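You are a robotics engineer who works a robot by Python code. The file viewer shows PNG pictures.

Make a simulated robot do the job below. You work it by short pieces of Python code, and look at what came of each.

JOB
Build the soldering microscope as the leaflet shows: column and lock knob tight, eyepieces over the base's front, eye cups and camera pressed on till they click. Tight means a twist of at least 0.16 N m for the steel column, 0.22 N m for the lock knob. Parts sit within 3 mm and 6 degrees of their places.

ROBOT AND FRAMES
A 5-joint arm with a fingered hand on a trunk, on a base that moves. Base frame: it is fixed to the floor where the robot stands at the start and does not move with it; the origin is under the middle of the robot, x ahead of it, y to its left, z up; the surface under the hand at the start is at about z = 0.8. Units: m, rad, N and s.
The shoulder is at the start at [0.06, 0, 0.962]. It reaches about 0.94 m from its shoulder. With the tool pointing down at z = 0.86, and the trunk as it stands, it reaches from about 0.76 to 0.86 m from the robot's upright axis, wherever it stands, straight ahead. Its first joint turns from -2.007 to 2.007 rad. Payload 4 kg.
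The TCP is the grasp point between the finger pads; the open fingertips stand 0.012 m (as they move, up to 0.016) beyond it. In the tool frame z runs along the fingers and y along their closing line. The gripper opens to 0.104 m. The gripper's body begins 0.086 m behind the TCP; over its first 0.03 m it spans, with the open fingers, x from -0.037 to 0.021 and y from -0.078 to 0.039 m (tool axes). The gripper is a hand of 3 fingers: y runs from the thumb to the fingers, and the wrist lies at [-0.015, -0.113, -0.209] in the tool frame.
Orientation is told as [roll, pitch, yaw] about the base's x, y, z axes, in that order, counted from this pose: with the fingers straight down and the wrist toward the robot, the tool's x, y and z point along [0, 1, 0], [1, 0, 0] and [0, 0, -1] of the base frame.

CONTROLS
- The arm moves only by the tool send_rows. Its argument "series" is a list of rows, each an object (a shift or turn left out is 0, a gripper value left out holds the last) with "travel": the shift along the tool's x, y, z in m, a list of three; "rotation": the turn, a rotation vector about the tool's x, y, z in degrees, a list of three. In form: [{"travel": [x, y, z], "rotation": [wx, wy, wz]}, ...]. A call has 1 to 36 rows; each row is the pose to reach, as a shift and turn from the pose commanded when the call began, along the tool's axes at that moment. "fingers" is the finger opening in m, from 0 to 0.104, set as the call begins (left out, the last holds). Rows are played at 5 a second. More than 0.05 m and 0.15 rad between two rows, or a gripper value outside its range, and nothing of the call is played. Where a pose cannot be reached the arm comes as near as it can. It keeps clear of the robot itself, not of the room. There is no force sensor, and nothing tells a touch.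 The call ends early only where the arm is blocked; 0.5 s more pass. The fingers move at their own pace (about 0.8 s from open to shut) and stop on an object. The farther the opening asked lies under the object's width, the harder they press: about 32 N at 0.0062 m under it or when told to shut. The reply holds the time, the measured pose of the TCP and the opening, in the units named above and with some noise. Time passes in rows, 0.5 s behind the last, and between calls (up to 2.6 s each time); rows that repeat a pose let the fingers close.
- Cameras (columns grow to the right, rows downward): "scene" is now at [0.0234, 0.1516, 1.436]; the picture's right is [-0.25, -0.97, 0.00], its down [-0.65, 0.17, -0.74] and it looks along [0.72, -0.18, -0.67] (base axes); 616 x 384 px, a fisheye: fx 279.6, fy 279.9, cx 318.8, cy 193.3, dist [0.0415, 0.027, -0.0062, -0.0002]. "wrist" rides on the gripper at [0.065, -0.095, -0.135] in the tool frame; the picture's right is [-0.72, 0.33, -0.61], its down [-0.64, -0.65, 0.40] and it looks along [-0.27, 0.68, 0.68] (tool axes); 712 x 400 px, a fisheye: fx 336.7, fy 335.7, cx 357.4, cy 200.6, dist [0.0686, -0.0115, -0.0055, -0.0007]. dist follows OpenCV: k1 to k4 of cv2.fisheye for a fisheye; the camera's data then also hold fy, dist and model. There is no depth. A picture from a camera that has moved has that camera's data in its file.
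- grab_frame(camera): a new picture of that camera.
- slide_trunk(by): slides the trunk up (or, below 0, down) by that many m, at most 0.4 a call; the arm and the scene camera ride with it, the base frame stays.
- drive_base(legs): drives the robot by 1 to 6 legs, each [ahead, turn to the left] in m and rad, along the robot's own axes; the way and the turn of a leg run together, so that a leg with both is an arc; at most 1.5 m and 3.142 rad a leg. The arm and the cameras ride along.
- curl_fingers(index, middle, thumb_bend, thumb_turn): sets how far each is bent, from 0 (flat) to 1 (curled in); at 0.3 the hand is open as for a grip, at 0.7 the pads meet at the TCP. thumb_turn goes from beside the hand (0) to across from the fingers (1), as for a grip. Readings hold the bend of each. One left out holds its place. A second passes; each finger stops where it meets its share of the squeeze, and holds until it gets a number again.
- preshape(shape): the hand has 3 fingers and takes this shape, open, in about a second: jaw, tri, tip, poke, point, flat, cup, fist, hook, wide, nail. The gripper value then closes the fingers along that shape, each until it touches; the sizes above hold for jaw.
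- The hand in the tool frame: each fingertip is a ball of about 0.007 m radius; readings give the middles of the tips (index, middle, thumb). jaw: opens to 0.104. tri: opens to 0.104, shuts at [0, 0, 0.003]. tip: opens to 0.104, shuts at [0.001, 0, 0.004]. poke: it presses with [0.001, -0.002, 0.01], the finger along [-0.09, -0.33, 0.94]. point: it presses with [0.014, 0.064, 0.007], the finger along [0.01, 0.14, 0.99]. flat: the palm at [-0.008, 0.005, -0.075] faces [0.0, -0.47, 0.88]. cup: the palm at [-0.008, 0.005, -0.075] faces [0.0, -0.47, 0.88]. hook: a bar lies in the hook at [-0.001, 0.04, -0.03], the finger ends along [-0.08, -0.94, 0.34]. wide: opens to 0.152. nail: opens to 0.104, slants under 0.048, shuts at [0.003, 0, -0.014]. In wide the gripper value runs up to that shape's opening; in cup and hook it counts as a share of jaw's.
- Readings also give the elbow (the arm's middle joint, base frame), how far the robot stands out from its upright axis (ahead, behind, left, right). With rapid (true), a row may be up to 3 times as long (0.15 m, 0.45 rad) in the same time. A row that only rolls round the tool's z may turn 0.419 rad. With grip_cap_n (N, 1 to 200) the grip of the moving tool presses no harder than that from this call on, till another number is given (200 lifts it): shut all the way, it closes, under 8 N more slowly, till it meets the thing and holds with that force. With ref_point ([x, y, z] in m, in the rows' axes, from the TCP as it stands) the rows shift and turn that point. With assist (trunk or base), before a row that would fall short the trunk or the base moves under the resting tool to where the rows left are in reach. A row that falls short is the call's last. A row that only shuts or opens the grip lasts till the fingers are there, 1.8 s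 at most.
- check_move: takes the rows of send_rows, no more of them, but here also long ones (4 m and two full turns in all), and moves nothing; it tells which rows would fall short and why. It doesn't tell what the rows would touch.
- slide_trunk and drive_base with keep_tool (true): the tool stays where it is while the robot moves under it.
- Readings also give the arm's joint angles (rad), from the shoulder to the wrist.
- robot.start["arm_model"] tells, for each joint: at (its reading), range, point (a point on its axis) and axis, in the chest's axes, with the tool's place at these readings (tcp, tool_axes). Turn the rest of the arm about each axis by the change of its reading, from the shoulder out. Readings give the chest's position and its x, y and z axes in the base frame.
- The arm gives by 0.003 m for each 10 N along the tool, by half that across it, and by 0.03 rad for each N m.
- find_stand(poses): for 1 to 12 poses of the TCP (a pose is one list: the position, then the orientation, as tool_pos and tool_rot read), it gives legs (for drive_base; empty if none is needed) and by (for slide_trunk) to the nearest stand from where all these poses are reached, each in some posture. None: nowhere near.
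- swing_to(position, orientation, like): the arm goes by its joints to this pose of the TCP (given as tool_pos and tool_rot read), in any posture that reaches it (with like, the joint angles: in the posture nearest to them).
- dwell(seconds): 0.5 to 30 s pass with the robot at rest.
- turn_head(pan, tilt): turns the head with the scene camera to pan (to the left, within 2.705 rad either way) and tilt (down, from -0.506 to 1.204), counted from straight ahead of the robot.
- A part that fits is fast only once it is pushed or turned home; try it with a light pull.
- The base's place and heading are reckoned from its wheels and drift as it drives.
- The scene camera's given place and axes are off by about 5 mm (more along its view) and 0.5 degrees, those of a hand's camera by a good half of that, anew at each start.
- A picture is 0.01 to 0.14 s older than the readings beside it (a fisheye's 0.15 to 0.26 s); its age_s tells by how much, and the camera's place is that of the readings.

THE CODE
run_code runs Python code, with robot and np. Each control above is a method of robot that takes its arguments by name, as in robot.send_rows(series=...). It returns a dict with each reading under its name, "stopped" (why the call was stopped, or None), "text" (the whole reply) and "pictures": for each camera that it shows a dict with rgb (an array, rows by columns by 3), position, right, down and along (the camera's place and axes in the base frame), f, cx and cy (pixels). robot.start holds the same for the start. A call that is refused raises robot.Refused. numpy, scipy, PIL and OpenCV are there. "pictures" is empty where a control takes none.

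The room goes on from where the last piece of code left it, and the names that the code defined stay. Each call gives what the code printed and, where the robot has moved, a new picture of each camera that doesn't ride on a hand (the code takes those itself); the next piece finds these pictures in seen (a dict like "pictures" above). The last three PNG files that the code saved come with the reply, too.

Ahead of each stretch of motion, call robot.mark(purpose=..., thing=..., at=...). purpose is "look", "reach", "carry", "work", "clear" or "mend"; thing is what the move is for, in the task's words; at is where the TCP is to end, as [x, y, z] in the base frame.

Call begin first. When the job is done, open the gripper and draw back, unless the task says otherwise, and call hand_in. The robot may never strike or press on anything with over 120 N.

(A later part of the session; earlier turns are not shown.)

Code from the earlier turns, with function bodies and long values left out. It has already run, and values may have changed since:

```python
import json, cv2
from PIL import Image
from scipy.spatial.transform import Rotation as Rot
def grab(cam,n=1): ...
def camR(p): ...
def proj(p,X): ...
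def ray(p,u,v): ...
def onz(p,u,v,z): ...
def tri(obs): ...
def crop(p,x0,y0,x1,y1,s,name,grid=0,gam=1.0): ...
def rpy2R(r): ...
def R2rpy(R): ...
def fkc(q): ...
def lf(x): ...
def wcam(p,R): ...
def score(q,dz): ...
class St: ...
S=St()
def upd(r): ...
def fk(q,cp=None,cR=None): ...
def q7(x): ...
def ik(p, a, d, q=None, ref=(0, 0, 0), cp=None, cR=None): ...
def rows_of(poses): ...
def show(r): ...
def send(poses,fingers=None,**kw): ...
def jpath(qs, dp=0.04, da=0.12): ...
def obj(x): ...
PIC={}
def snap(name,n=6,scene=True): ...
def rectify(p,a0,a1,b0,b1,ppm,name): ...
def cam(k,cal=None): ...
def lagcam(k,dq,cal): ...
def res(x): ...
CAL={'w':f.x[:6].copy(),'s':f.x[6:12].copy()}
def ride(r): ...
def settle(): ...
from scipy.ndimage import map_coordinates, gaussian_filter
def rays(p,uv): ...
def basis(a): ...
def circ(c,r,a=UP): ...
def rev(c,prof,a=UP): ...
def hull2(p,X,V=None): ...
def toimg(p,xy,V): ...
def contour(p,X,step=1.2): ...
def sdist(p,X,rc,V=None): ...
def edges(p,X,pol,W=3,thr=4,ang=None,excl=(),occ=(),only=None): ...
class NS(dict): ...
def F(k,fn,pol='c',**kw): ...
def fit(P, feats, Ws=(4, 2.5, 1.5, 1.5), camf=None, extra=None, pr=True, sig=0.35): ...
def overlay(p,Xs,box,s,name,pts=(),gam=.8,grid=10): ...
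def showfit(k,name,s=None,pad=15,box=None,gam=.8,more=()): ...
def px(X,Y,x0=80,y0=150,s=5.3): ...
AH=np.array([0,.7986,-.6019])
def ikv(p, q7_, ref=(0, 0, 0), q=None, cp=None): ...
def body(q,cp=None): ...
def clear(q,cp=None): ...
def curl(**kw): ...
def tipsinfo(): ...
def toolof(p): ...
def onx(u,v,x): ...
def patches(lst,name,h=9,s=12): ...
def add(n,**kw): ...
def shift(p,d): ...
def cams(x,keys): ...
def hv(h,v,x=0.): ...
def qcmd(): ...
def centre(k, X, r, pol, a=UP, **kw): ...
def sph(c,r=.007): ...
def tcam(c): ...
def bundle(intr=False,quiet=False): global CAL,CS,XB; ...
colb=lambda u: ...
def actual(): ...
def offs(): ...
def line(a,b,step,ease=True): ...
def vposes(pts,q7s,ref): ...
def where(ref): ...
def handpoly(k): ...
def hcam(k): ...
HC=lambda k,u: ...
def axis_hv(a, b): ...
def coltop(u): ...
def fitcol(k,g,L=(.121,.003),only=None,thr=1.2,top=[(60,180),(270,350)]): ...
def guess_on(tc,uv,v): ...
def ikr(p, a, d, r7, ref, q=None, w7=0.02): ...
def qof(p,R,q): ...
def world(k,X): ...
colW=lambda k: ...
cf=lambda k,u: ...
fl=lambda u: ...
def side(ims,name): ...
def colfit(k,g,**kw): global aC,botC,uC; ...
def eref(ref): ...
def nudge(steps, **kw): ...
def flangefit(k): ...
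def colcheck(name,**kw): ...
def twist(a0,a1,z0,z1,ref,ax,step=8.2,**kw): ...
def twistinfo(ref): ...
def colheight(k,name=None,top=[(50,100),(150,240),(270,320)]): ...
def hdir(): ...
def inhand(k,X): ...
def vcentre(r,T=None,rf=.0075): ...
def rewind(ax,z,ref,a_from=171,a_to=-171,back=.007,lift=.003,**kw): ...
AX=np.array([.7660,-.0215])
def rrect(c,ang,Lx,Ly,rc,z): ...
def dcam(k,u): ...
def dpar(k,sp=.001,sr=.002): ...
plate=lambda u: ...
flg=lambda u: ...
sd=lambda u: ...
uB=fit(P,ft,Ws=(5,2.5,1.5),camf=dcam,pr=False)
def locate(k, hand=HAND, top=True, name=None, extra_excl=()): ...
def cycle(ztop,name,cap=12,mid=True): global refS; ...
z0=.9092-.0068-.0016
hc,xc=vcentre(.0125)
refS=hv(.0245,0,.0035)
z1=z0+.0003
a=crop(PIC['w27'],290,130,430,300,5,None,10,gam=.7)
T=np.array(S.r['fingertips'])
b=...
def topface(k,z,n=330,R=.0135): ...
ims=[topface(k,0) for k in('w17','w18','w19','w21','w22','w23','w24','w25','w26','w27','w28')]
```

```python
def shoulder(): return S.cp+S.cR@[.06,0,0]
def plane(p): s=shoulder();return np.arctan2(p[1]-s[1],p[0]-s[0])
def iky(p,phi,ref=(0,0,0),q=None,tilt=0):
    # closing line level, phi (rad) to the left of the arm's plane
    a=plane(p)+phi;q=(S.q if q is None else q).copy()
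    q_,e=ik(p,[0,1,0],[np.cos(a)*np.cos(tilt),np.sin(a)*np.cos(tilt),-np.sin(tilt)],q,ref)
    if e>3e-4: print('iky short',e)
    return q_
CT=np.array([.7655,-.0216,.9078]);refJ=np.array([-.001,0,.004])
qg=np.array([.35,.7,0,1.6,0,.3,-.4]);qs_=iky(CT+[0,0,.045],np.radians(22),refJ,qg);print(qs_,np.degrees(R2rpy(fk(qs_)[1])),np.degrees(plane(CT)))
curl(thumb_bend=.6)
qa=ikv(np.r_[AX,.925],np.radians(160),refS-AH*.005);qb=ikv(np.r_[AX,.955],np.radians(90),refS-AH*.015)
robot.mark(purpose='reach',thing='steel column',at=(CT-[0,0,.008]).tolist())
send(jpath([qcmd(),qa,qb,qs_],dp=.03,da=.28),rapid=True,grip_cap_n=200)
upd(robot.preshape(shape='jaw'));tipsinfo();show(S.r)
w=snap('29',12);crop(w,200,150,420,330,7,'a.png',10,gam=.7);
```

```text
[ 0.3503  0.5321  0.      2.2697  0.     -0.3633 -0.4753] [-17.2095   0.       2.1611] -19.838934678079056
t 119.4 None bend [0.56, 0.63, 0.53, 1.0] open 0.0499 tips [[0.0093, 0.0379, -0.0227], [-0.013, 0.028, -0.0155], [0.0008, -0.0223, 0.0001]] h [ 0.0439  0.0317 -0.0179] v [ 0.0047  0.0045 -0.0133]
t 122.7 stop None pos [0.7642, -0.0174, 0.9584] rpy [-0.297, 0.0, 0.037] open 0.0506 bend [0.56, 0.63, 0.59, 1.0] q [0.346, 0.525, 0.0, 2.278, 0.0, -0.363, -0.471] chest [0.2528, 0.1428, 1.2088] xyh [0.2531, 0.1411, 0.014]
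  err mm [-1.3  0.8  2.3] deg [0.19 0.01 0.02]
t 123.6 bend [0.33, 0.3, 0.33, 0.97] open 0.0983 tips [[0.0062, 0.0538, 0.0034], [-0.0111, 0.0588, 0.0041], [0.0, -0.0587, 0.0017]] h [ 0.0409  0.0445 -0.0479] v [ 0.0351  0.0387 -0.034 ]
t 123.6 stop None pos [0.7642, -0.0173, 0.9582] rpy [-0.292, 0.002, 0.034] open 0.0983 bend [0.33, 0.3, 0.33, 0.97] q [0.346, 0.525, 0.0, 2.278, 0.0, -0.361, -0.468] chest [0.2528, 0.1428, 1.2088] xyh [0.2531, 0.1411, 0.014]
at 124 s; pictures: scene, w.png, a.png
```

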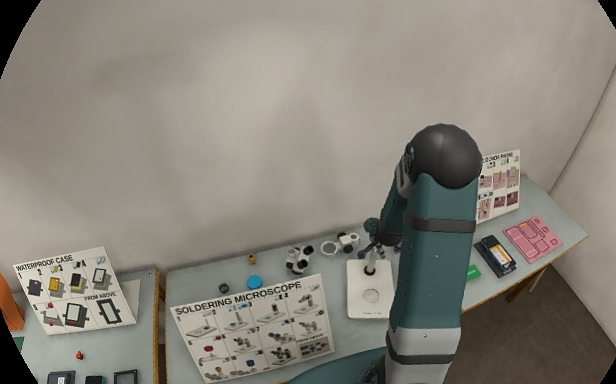

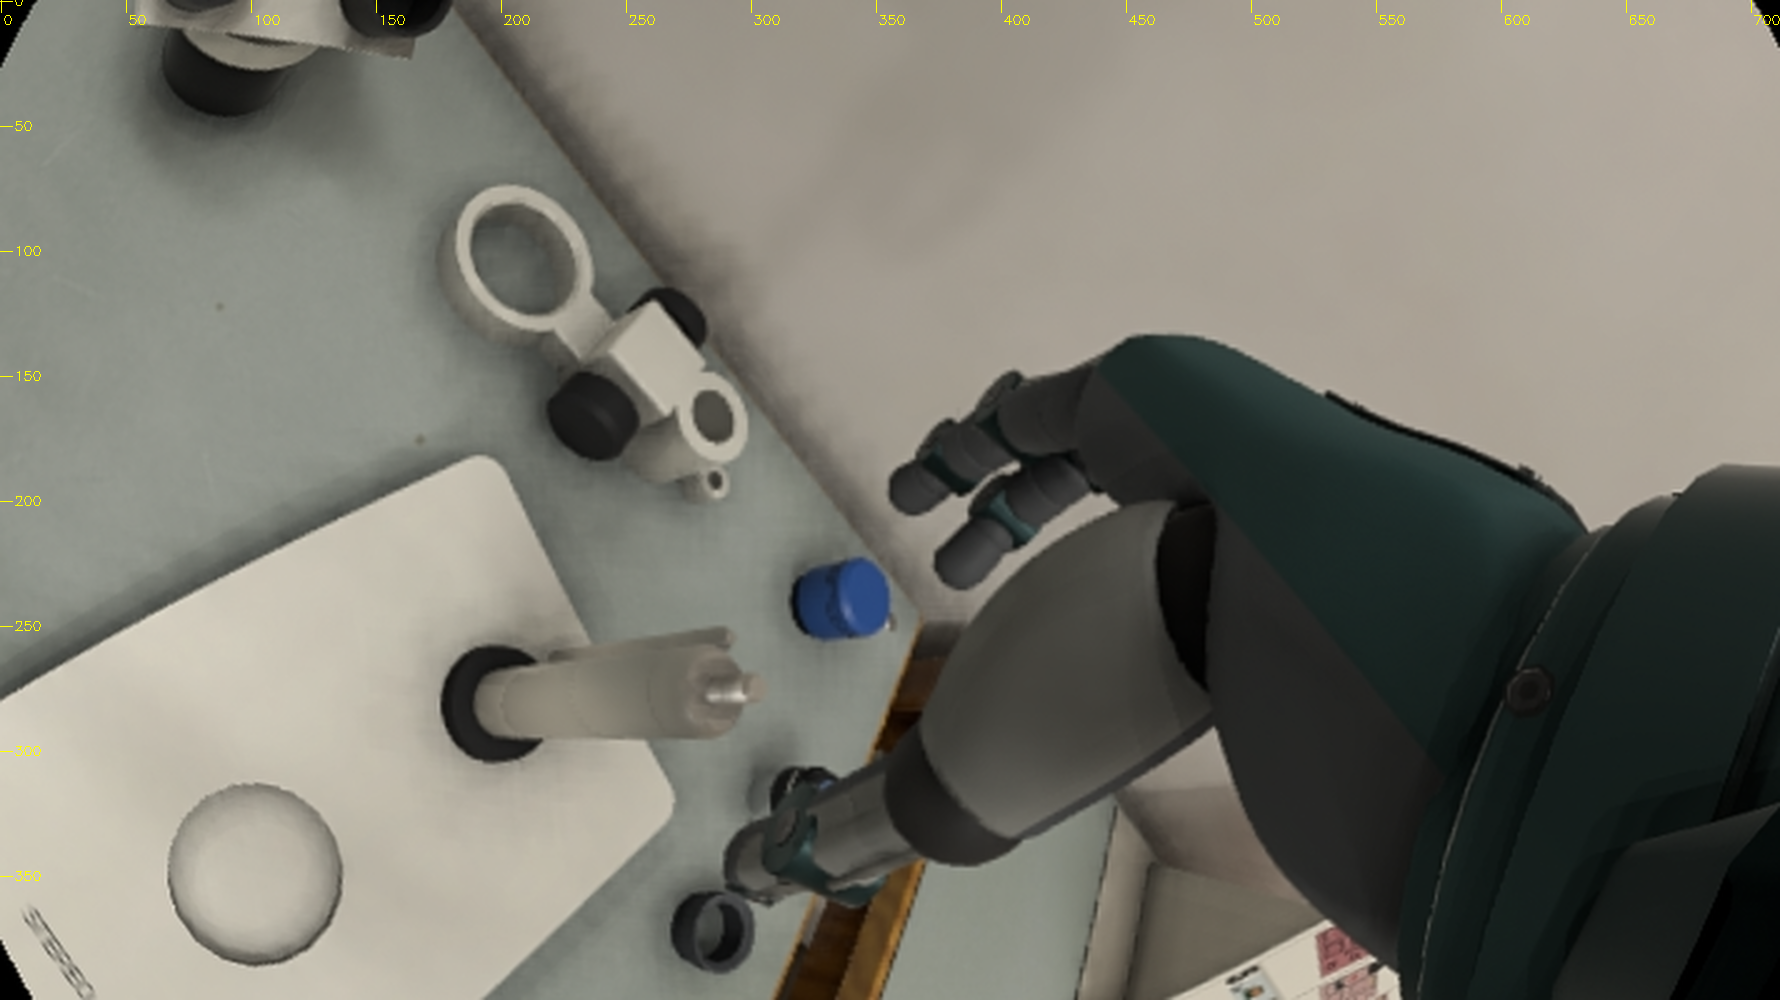

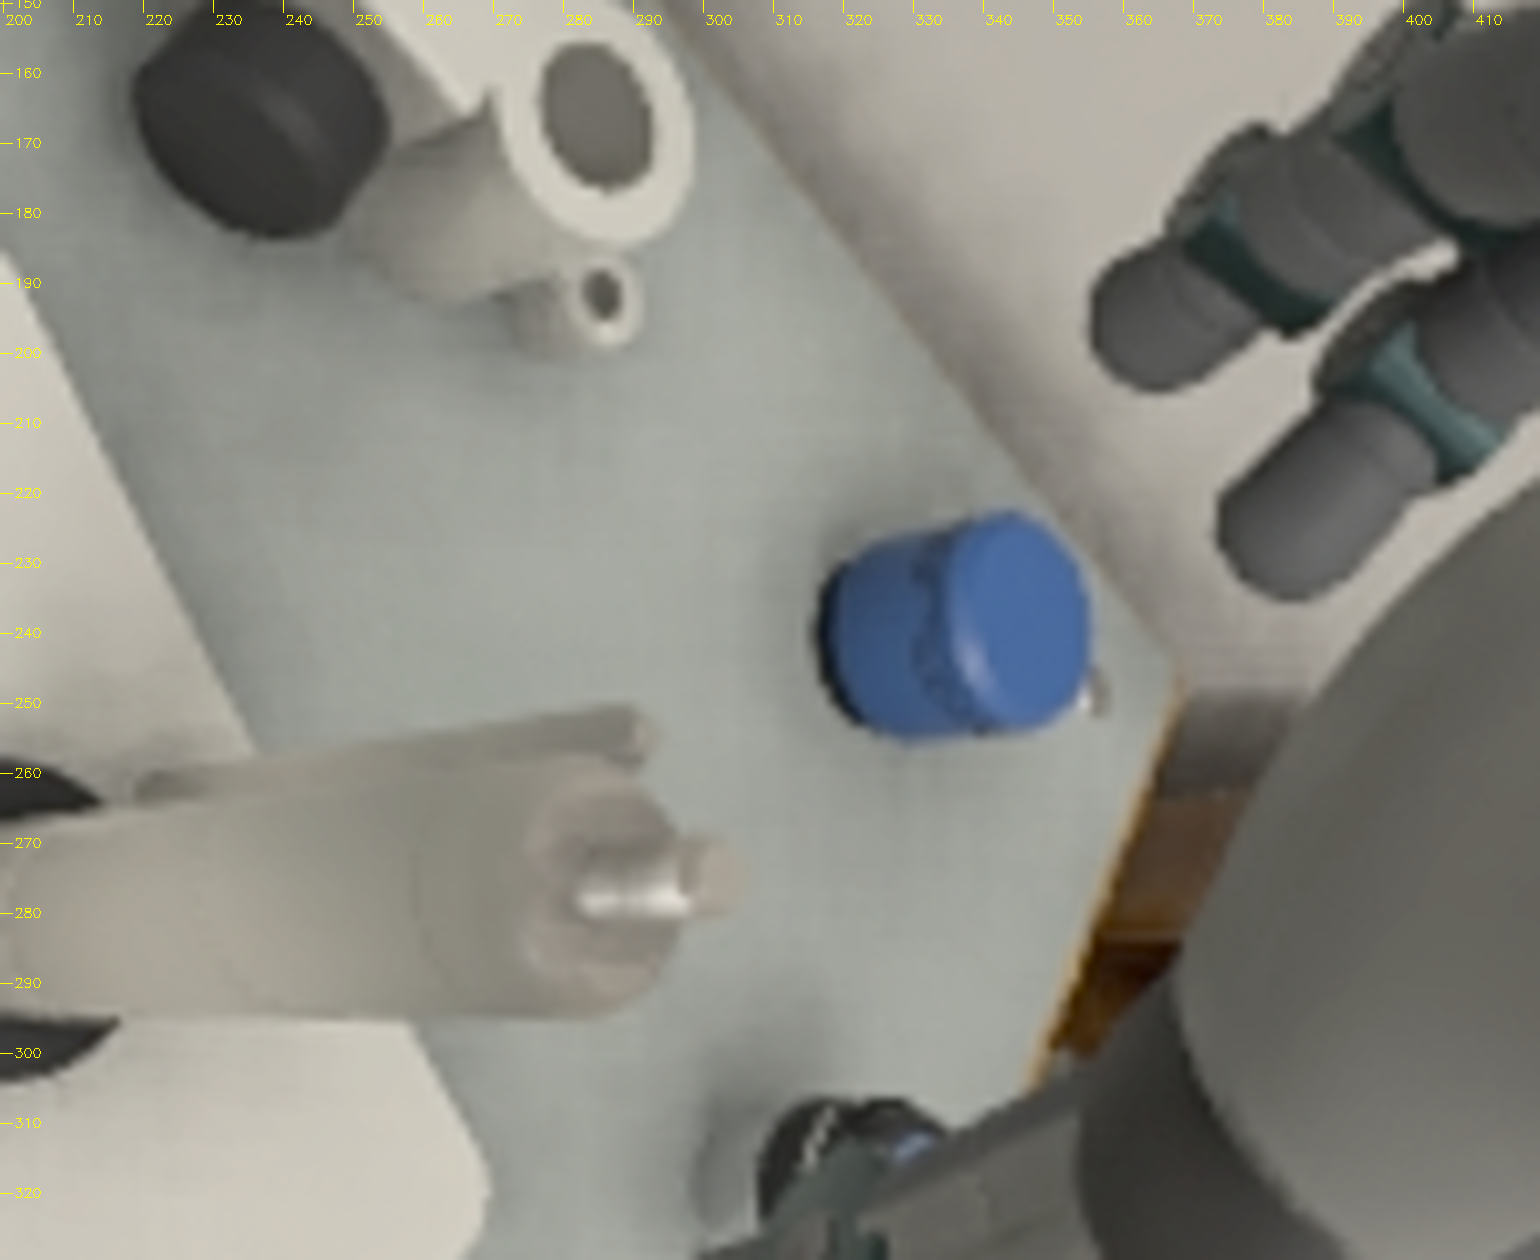

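```python
k='w29'
def scenefit(k,P_,ft_,hand=None,lm=('plate','flg','ring','collar'),pr=True,excl=(),Ws=(5,2.5,1.5,1.5),flex=()):
    P={n:(v,0) for n,v in uB.items() if n[0]!='w' and not n.startswith('top')};P.update(dpar(k));P.update(P_)
    H=[hand or [(278,375),(300,325),(350,295),(368,260),(350,190),(395,140),(445,125),(712,125),(712,400),(278,400)]]+list(excl)
    colX=lambda u:rev([u.x,u.y,0],[(u.zf,.013),(.925,.013)]);rodX=lambda u:rev([u.x+.032*np.cos(u.ang),u.y+.032*np.sin(u.ang),0],[(u.zb,.005),(.882,.005)])
    L={'plate':F(k,plate,'b',excl=H,thr=6,occ=[colX,rodX]),'flg':F(k,flg,'d',excl=H,thr=8,occ=[colX]),'ep':F(k,lambda u:circ([u.ex,u.ey,u.ez],u.er),[-.3,0,1],excl=H),'ring':F(k,lambda u:circ([u.rx,u.ry,u.rz],u.rr),'b',thr=12,excl=H),'collar':F(k,lambda u:circ([u.cx,u.cy,u.cz],u.cr),'d',excl=H)}
    return fit(P,[L[n] for n in lm]+ft_,Ws=Ws,camf=dcam,pr=pr)
u=scenefit(k,dict(foot=(.789,.005),top=(.908,.005),st=(.924,.005),sr=(.004,.001),cR=(.0125,.0005)),[F(k,lambda u:rev([u.x,u.y,0],[(u.foot,u.cR),(u.top-.002,u.cR),(u.top,u.cR-.002)]),'c',thr=2,excl=[[(212,245),(296,245),(296,268),(212,266)],[(290,262),(310,262),(310,286),(290,286)]]),F(k,lambda u:rev([u.x,u.y,0],[(u.top,u.sr),(u.st-.001,u.sr),(u.st,u.sr-.001)]),'c',thr=1.5,only=[(295,262),(310,262),(310,286),(295,286)])])
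showfit(k,'a.png',12,box=(170,245,315,315),gam=.6);crop(PIC[k],170,250,230,312,14,'b.png',10,gam=.4);
```

```text
w29x=0.0005(0.3)  w29y=0.0001(0.3)  w29z=-0.0007(0.3)  w29a=-0.0001(1.0)  w29b=-0.0009(1.0)  w29c=-0.0007(0.4)  foot=0.7876(0.4)  top=0.9046(0.4)  st=0.9210(0.4)  sr=0.0038(0.1)  cR=0.0125(0.1)
  fit: w29:364/0.07 w29:85/0.15 w29:126/0.08 w29:51/0.14 w29:120/0.15 w29:22/0.12
at 124 s; pictures: a.png, b.png
```

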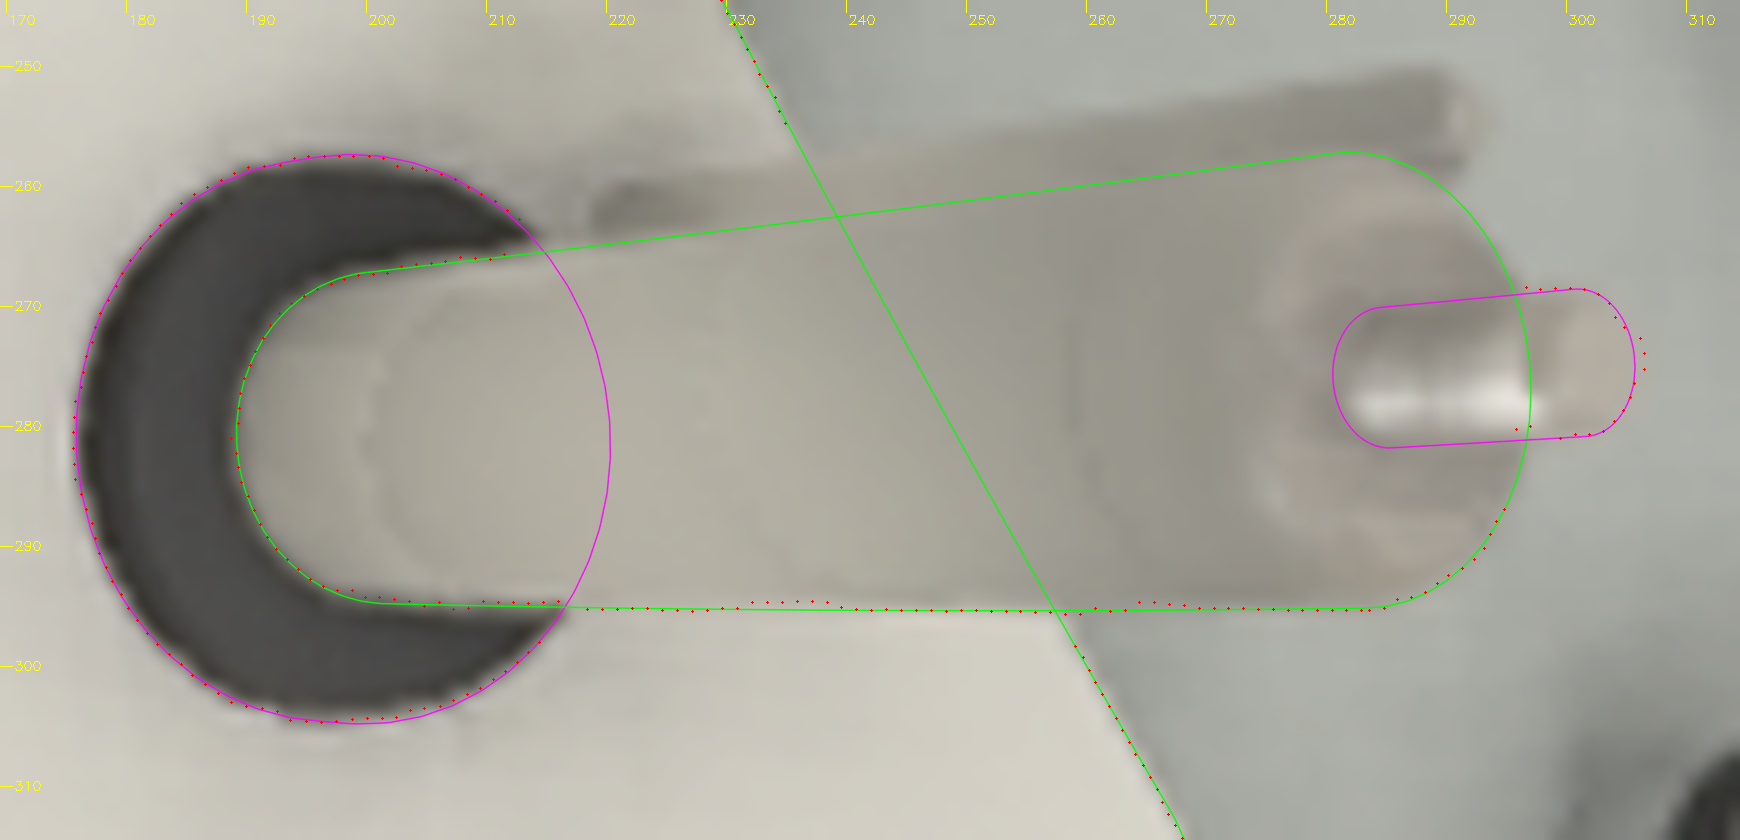

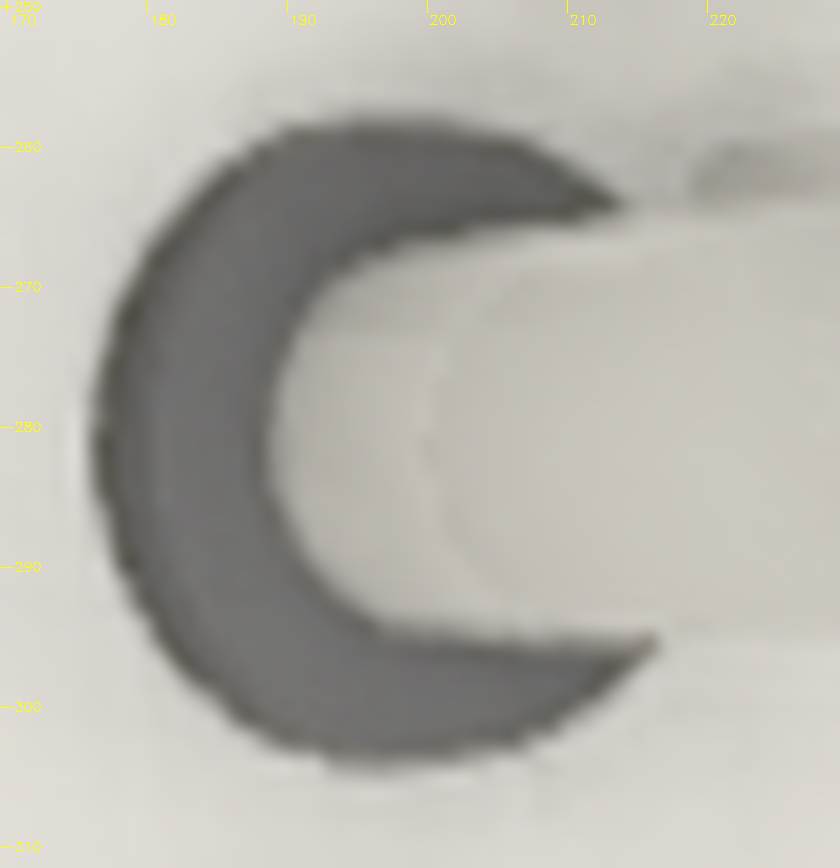

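```python
G=np.array([.7662,-.0220,.8955])
qg=iky(G,np.radians(22),refJ,qcmd());send(jpath([qcmd(),qg],dp=.015),fingers=.05)
robot.mark(purpose='work',thing='steel column',at=G.tolist())
send([(S.Cp,S.CR)],fingers=0.);settle();twistinfo(refJ);snap('30',8);a=crop(PIC['w30'],270,170,420,340,4,None,10,gam=.7)
def pivot(G,p0,p1,ref,step=5.):
    q=qcmd();P=[]
    for ph in np.linspace(p0,p1,int(np.ceil(abs(p1-p0)/step))+1)[1:]: q=iky(G,np.radians(ph),ref,q);P.append(fk(q))
    return send(P)
pivot(G,22,0,refJ);settle();twistinfo(refJ);snap('31',8);b=crop(PIC['w31'],270,170,420,340,4,None,10,gam=.7)
pivot(G,0,-22,refJ);settle();twistinfo(refJ);snap('32',8);c=crop(PIC['w32'],270,170,420,340,4,None,10,gam=.7);side([a,b,c],'a.png')
```

```text
t 125.1 stop None pos [0.7633, -0.0193, 0.8994] rpy [-0.297, 0.001, 0.032] open 0.0457 bend [0.53, 0.52, 0.54, 1.0] q [0.349, 0.703, 0.0, 2.236, 0.0, -0.496, -0.469] chest [0.2527, 0.1429, 1.2088] xyh [0.2531, 0.1411, 0.014]
  err mm [-2.8  0.6  0.4] deg [ 0.19  0.06 -0.1 ]
t 127.1 stop None pos [0.7636, -0.0188, 0.8988] rpy [-0.293, 0.003, 0.034] open 0.0199 bend [0.63, 0.64, 0.64, 1.0] q [0.349, 0.703, 0.0, 2.236, 0.0, -0.497, -0.469] chest [0.2527, 0.1427, 1.2088] xyh [0.2531, 0.1411, 0.014]
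  err mm [-2.5  1.1 -0.2] deg [0.42 0.19 0.02]
ref [ 0.7632 -0.0221  0.8961] err mm [-3.  -0.1  0.6] rot err mrad [ 2.4  0.8 -0.6] dq7 0.0059
t 127.6 bend [0.63, 0.63, 0.64, 1.0] open 0.0179 tips [[0.0057, 0.018, 0.003], [-0.0094, 0.0163, 0.0022], [0.0001, -0.014, 0.0021]] h [ 0.0126  0.0117 -0.0124] v [ 0.0132  0.0116 -0.0067]
t 129.0 stop None pos [0.7629, -0.0207, 0.8994] rpy [-0.017, 0.008, -0.354] open 0.0175 bend [0.63, 0.65, 0.63, 1.0] q [0.387, 0.698, 0.0, 2.206, 0.0, -0.401, -0.03] chest [0.2528, 0.1433, 1.2088] xyh [0.2531, 0.1411, 0.014]
  err mm [-3.7  0.3 -0.1] deg [ 0.32  0.37 -0.25]
ref [ 0.763  -0.0223  0.896 ] err mm [-3.2 -0.3  0.5] rot err mrad [ 4.7  5.8 -3.7] dq7 0.006
t 129.5 bend [0.63, 0.65, 0.63, 1.0] open 0.0175 tips [[0.0061, 0.0177, 0.0029], [-0.0103, 0.0153, 0.0036], [0.0013, -0.015, 0.0022]] h [ 0.0124  0.0101 -0.0133] v [ 0.013   0.0121 -0.0073]
t 130.8 stop None pos [0.763, -0.0208, 0.8999] rpy [0.256, 0.001, -0.731] open 0.0171 bend [0.63, 0.64, 0.63, 1.0] q [0.417, 0.714, 0.0, 2.251, 0.0, -0.511, 0.412] chest [0.2538, 0.1429, 1.2095] xyh [0.2532, 0.1411, 0.014]
  err mm [-3.2  1.2  0.3] deg [-0.03  0.1   0.21]
ref [ 0.7636 -0.0213  0.8965] err mm [-2.6  0.7  1. ] rot err mrad [-0.1  2.2  5. ] dq7 0.0002
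t 131.3 bend [0.63, 0.64, 0.63, 1.0] open 0.017 tips [[0.0061, 0.0177, 0.0029], [-0.0104, 0.0154, 0.0038], [-0.0015, -0.0148, 0.0022]] h [ 0.0124  0.01   -0.0131] v [ 0.013   0.0123 -0.0072]
at 131 s; pictures: scene, w.png, a.png
```

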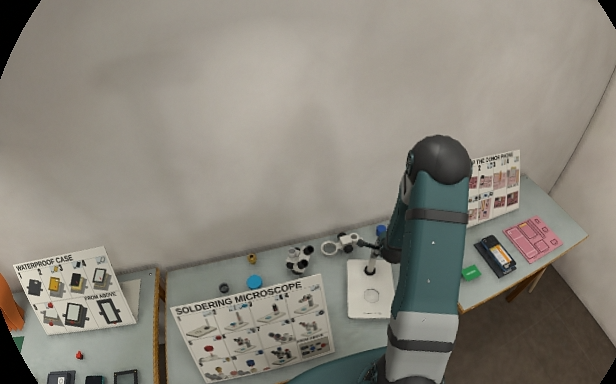

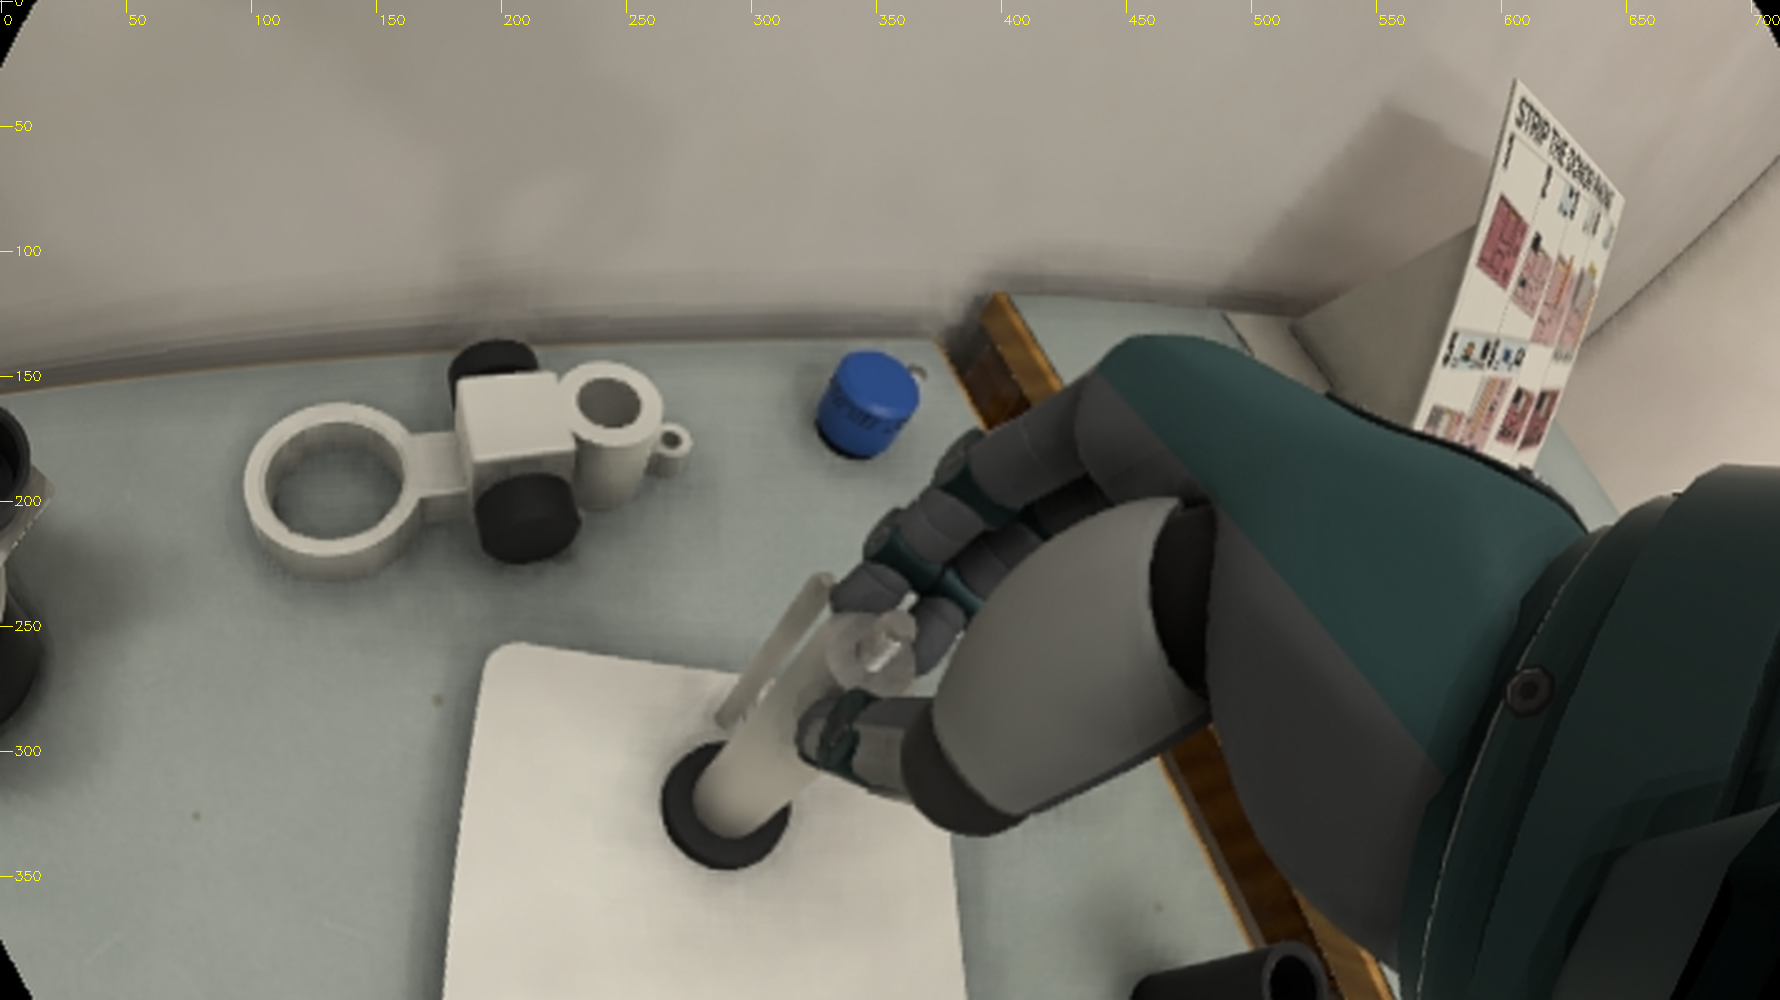

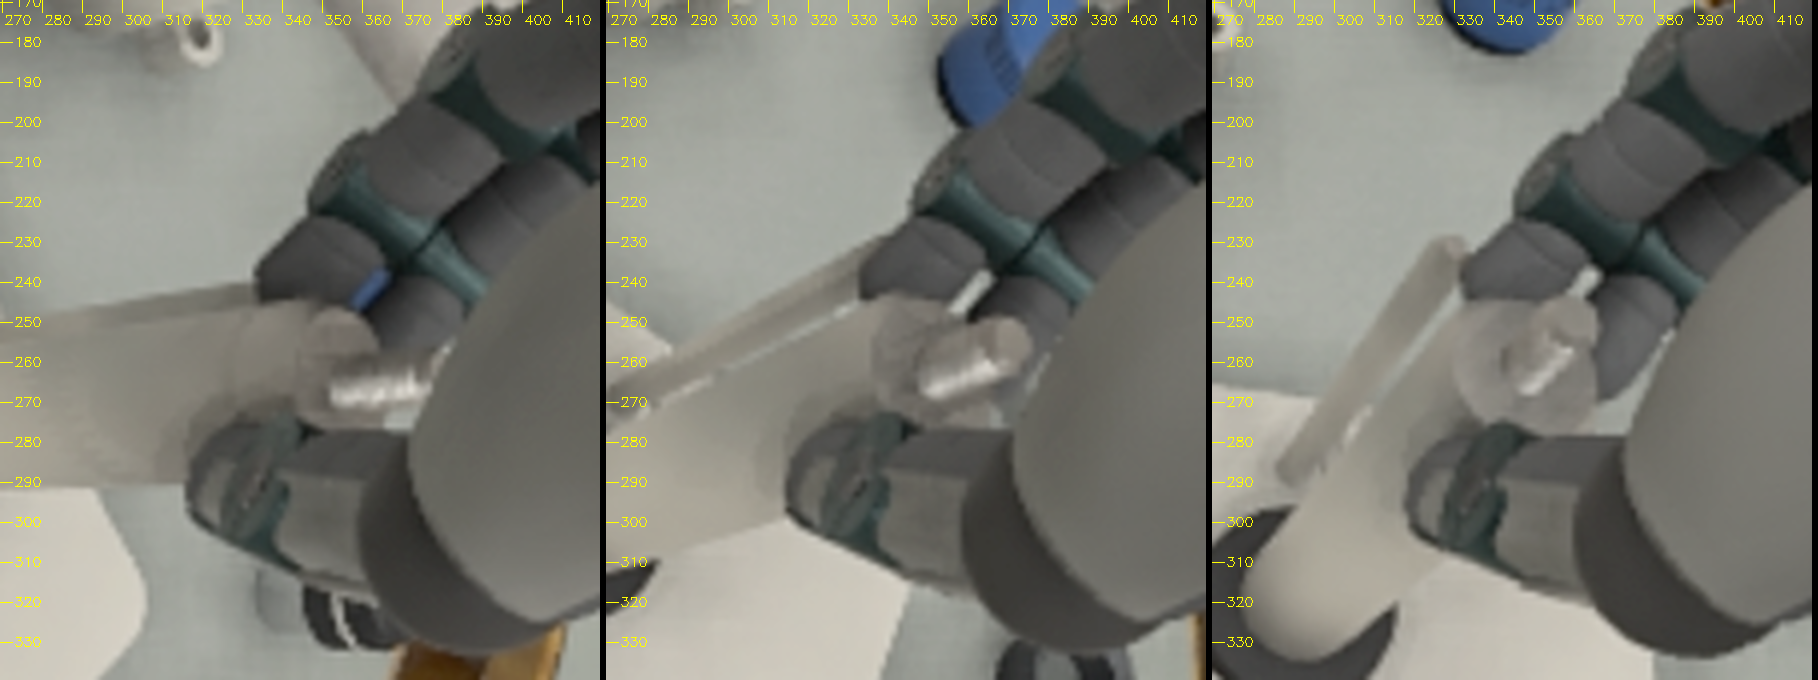

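```python
pivot(G,-22,-37,refJ,3.);settle();twistinfo(refJ);snap('33',8);d=crop(PIC['w33'],270,170,420,340,4,None,10,gam=.7);side([b,c,d],'a.png')
for k in('w30','w31','w32','w33'):
    u=scenefit(k,{},[],pr=False,lm=('plate','flg','ring','collar'),hand=[(310,300),(330,230),(370,170),(430,125),(712,125),(712,400),(440,400),(440,340),(360,340)]);c_=dcam(k,u)
    Rt_=camR(c_)@camR(tcam(CAL['w'])).T;print(k,'true rot err',Rot.from_matrix(Rt_@PIC[k]['CR'].T).as_rotvec()*1000,[round(u[k+a]*1e3,1) for a in'xyzabc'])
```

```text
t 132.6 stop None pos [0.7637, -0.021, 0.901] rpy [0.504, 0.004, -0.991] open 0.0162 bend [0.63, 0.64, 0.63, 1.0] q [0.431, 0.764, 0.0, 2.318, 0.0, -0.733, 0.744] chest [0.2538, 0.1427, 1.2095] xyh [0.2531, 0.1411, 0.014]
  err mm [-1.6  1.6  1.5] deg [0.14 0.21 0.36]
ref [ 0.7638 -0.0211  0.8963] err mm [-2.4  0.9  0.8] rot err mrad [1.  3.4 5.9] dq7 -0.0004
t 133.1 bend [0.63, 0.64, 0.63, 1.0] open 0.0162 tips [[0.0062, 0.0173, 0.0035], [-0.0094, 0.0156, 0.0029], [-0.0026, -0.0153, 0.0024]] h [ 0.0117  0.0107 -0.0137] v [ 0.0132  0.0117 -0.0073]
w30 true rot err [ 2.6976  0.7183 -1.0435] [np.float64(-0.0), np.float64(0.1), np.float64(-0.1), np.float64(0.3), np.float64(-0.1), np.float64(-0.5)]
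w31 true rot err [ 4.0121  5.5877 -2.1224] [np.float64(0.1), np.float64(0.1), np.float64(-0.2), np.float64(-0.7), np.float64(-0.3), np.float64(1.6)]
w32 true rot err [0.4163 2.0282 5.079 ] [np.float64(0.2), np.float64(-0.2), np.float64(-0.2), np.float64(0.5), np.float64(-0.2), np.float64(0.1)]
w33 true rot err [0.8222 2.7476 6.881 ] [np.float64(0.2), np.float64(-0.4), np.float64(0.3), np.float64(-0.2), np.float64(-0.7), np.float64(1.0)]
at 133 s; pictures: scene, w.png, a.png
```

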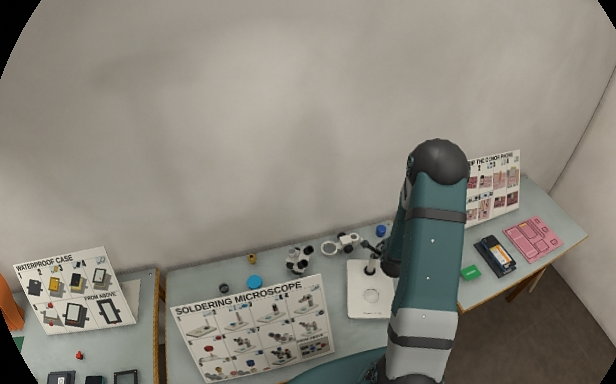

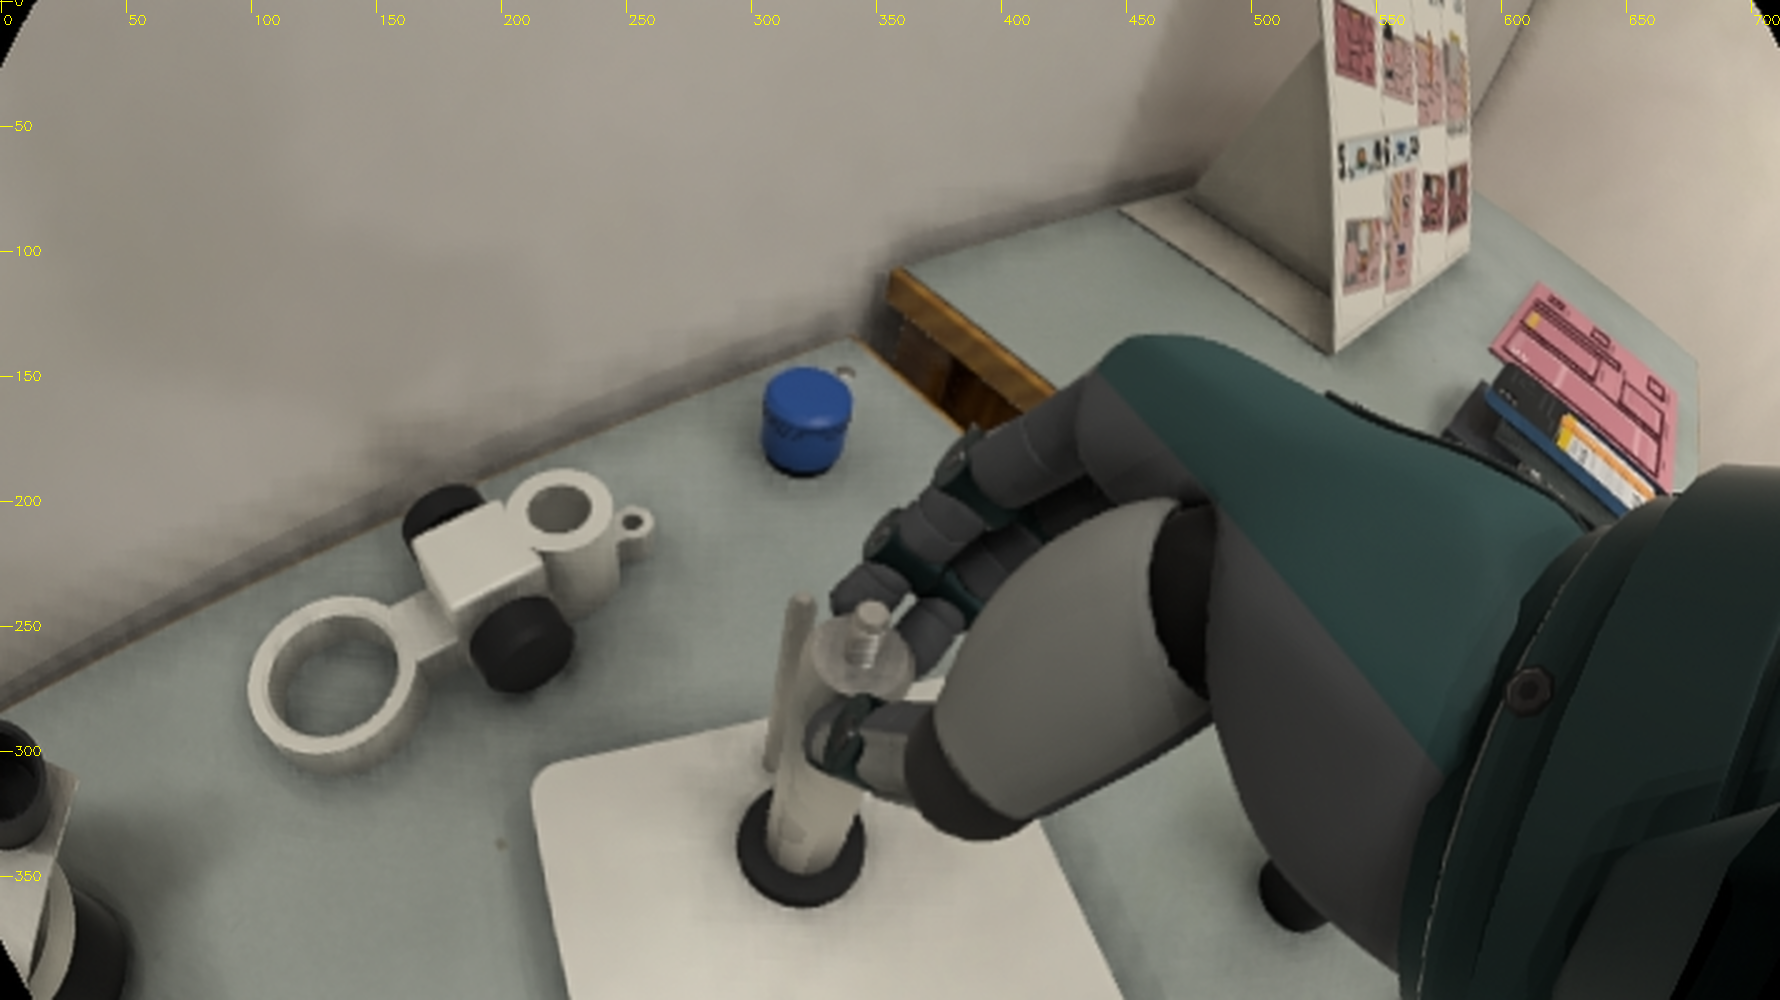

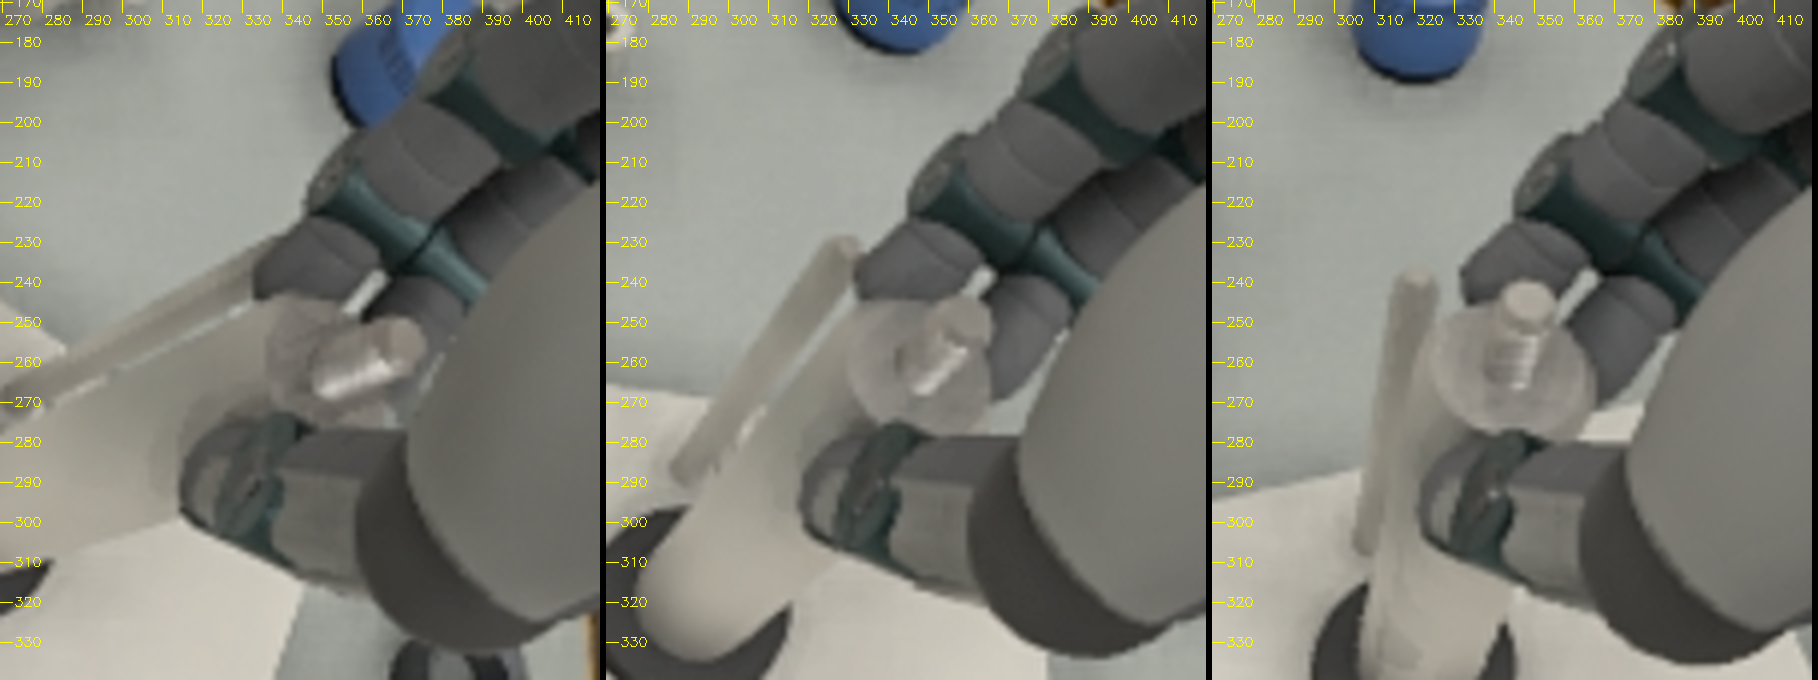

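```python
def truerot(k):
    u=scenefit(k,{},[],pr=False,lm=('plate','flg','ring','collar'),hand=[(290,290),(330,230),(370,170),(430,125),(712,125),(712,400),(440,400),(440,350),(340,350)]);c_=dcam(k,u)
    Rt_=camR(c_)@camR(tcam(CAL['w'])).T;pt_=c_['position']-Rt_@tcam(CAL['w'])['position']
    print(k,'true rot err',(Rot.from_matrix(Rt_@PIC[k]['CR'].T).as_rotvec()*1000).round(1),'pos err',((pt_-PIC[k]['Cp'])*1000).round(1))
send([(S.Cp,S.CR)],fingers=.045);twistinfo(refJ)
G2=G+[.0015,-.0003,0]
pivot(G2,-37,22,refJ,6.)
send([(S.Cp,S.CR)],fingers=0.);settle();twistinfo(refJ);snap('34',8);a=crop(PIC['w34'],270,170,420,340,4,None,10,gam=.7);truerot('w34')
pivot(G2,22,0,refJ);settle();twistinfo(refJ);snap('35',8);c=crop(PIC['w35'],270,170,420,340,4,None,10,gam=.7);truerot('w35');side([a,c,b],'a.png')
```

```text
t 134.3 stop None pos [0.7643, -0.0222, 0.9015] rpy [0.506, 0.002, -0.997] open 0.0459 bend [0.53, 0.53, 0.51, 1.0] q [0.435, 0.764, 0.0, 2.318, 0.0, -0.735, 0.747] chest [0.2548, 0.1406, 1.2094] xyh [0.2531, 0.1411, 0.013]
  err mm [-1.   0.4  2. ] deg [0.1  0.05 0.02]
ref [ 0.7639 -0.0224  0.8976] err mm [-2.3 -0.4  2.1] rot err mrad [2.8 1.8 2.7] dq7 0.0006
t 134.3 bend [0.53, 0.53, 0.51, 1.0] open 0.0459 tips [[0.0064, 0.0288, 0.0041], [-0.0107, 0.0294, 0.0038], [-0.0002, -0.0305, 0.0034]] h [ 0.0205  0.0212 -0.0264] v [ 0.0206  0.0207 -0.0156]
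Traceback (most recent call last):
  File "code65", line 8, in <module>
    pivot(G2,-37,22,refJ,6.)
    ~~~~~^^^^^^^^^^^^^^^^^^^
  File "code63", line 9, in pivot
    return send(P)
  File "code5", line 28, in send
    r=robot.send_rows(series=rows,**kw);upd(r);S.Cp,S.CR=poses[-1]
Refused: row 1 steps farther than a row can; nothing moved
at 134 s; pictures: scene
```

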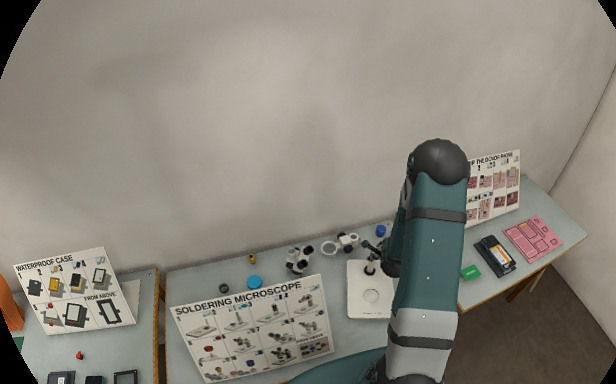

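```python
pivot(G2,-37,22,refJ,4.6)
send([(S.Cp,S.CR)],fingers=0.);settle();twistinfo(refJ);snap('34',8);a=crop(PIC['w34'],270,170,420,340,4,None,10,gam=.7);truerot('w34')
pivot(G2,22,0,refJ);settle();twistinfo(refJ);snap('35',8);c=crop(PIC['w35'],270,170,420,340,4,None,10,gam=.7);truerot('w35');side([a,c,b],'a.png')
```

```text
t 137.4 stop None pos [0.7646, -0.02, 0.9004] rpy [-0.301, 0.002, 0.038] open 0.0458 bend [0.53, 0.53, 0.52, 1.0] q [0.349, 0.705, 0.0, 2.231, 0.0, -0.494, -0.476] chest [0.2548, 0.1406, 1.2094] xyh [0.2531, 0.1411, 0.014]
  err mm [-3.   0.2  1.4] deg [-0.04  0.11  0.05]
t 139.1 stop None pos [0.7649, -0.0196, 0.9001] rpy [-0.298, 0.004, 0.037] open 0.019 bend [0.64, 0.65, 0.62, 1.0] q [0.347, 0.705, 0.0, 2.231, 0.0, -0.494, -0.473] chest [0.2549, 0.1405, 1.2094] xyh [0.2531, 0.1411, 0.014]
  err mm [-2.7  0.6  1.1] deg [ 0.13  0.23 -0.01]
ref [ 0.7648 -0.0218  0.8959] err mm [-2.9  0.5  0.4] rot err mrad [0.8 2.3 1. ] dq7 0.0022
t 139.6 bend [0.64, 0.65, 0.62, 1.0] open 0.0165 tips [[0.0062, 0.015, 0.0042], [-0.0113, 0.015, 0.0036], [0.0008, -0.0161, 0.0027]] h [ 0.0095  0.0098 -0.0145] v [ 0.0124  0.0119 -0.0075]
w34 true rot err [0.2 2.1 0.1] pos err [-2.6  0.5  0.3]
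t 141.0 stop None pos [0.7655, -0.0203, 0.8983] rpy [-0.02, 0.003, -0.35] open 0.014 bend [0.65, 0.65, 0.62, 1.0] q [0.386, 0.7, 0.0, 2.203, 0.0, -0.403, -0.031] chest [0.2549, 0.1409, 1.2094] xyh [0.2531, 0.1411, 0.014]
  err mm [-2.6  1.  -1.2] deg [ 0.06  0.16 -0.19]
ref [ 0.7643 -0.0224  0.8961] err mm [-3.4 -0.1  0.6] rot err mrad [-1.3  4.6  0.7] dq7 0.0011
t 141.5 bend [0.64, 0.65, 0.62, 1.0] open 0.0139 tips [[0.0078, 0.0142, 0.0036], [-0.0101, 0.0138, 0.0025], [-0.0018, -0.0162, 0.0016]] h [ 0.0092  0.0095 -0.0139] v [ 0.0114  0.0103 -0.0085]
w35 true rot err [ 0.3  3.8 -0.7] pos err [-3.5 -0.5 -0.1]
at 141 s; pictures: scene, w.png, a.png
```

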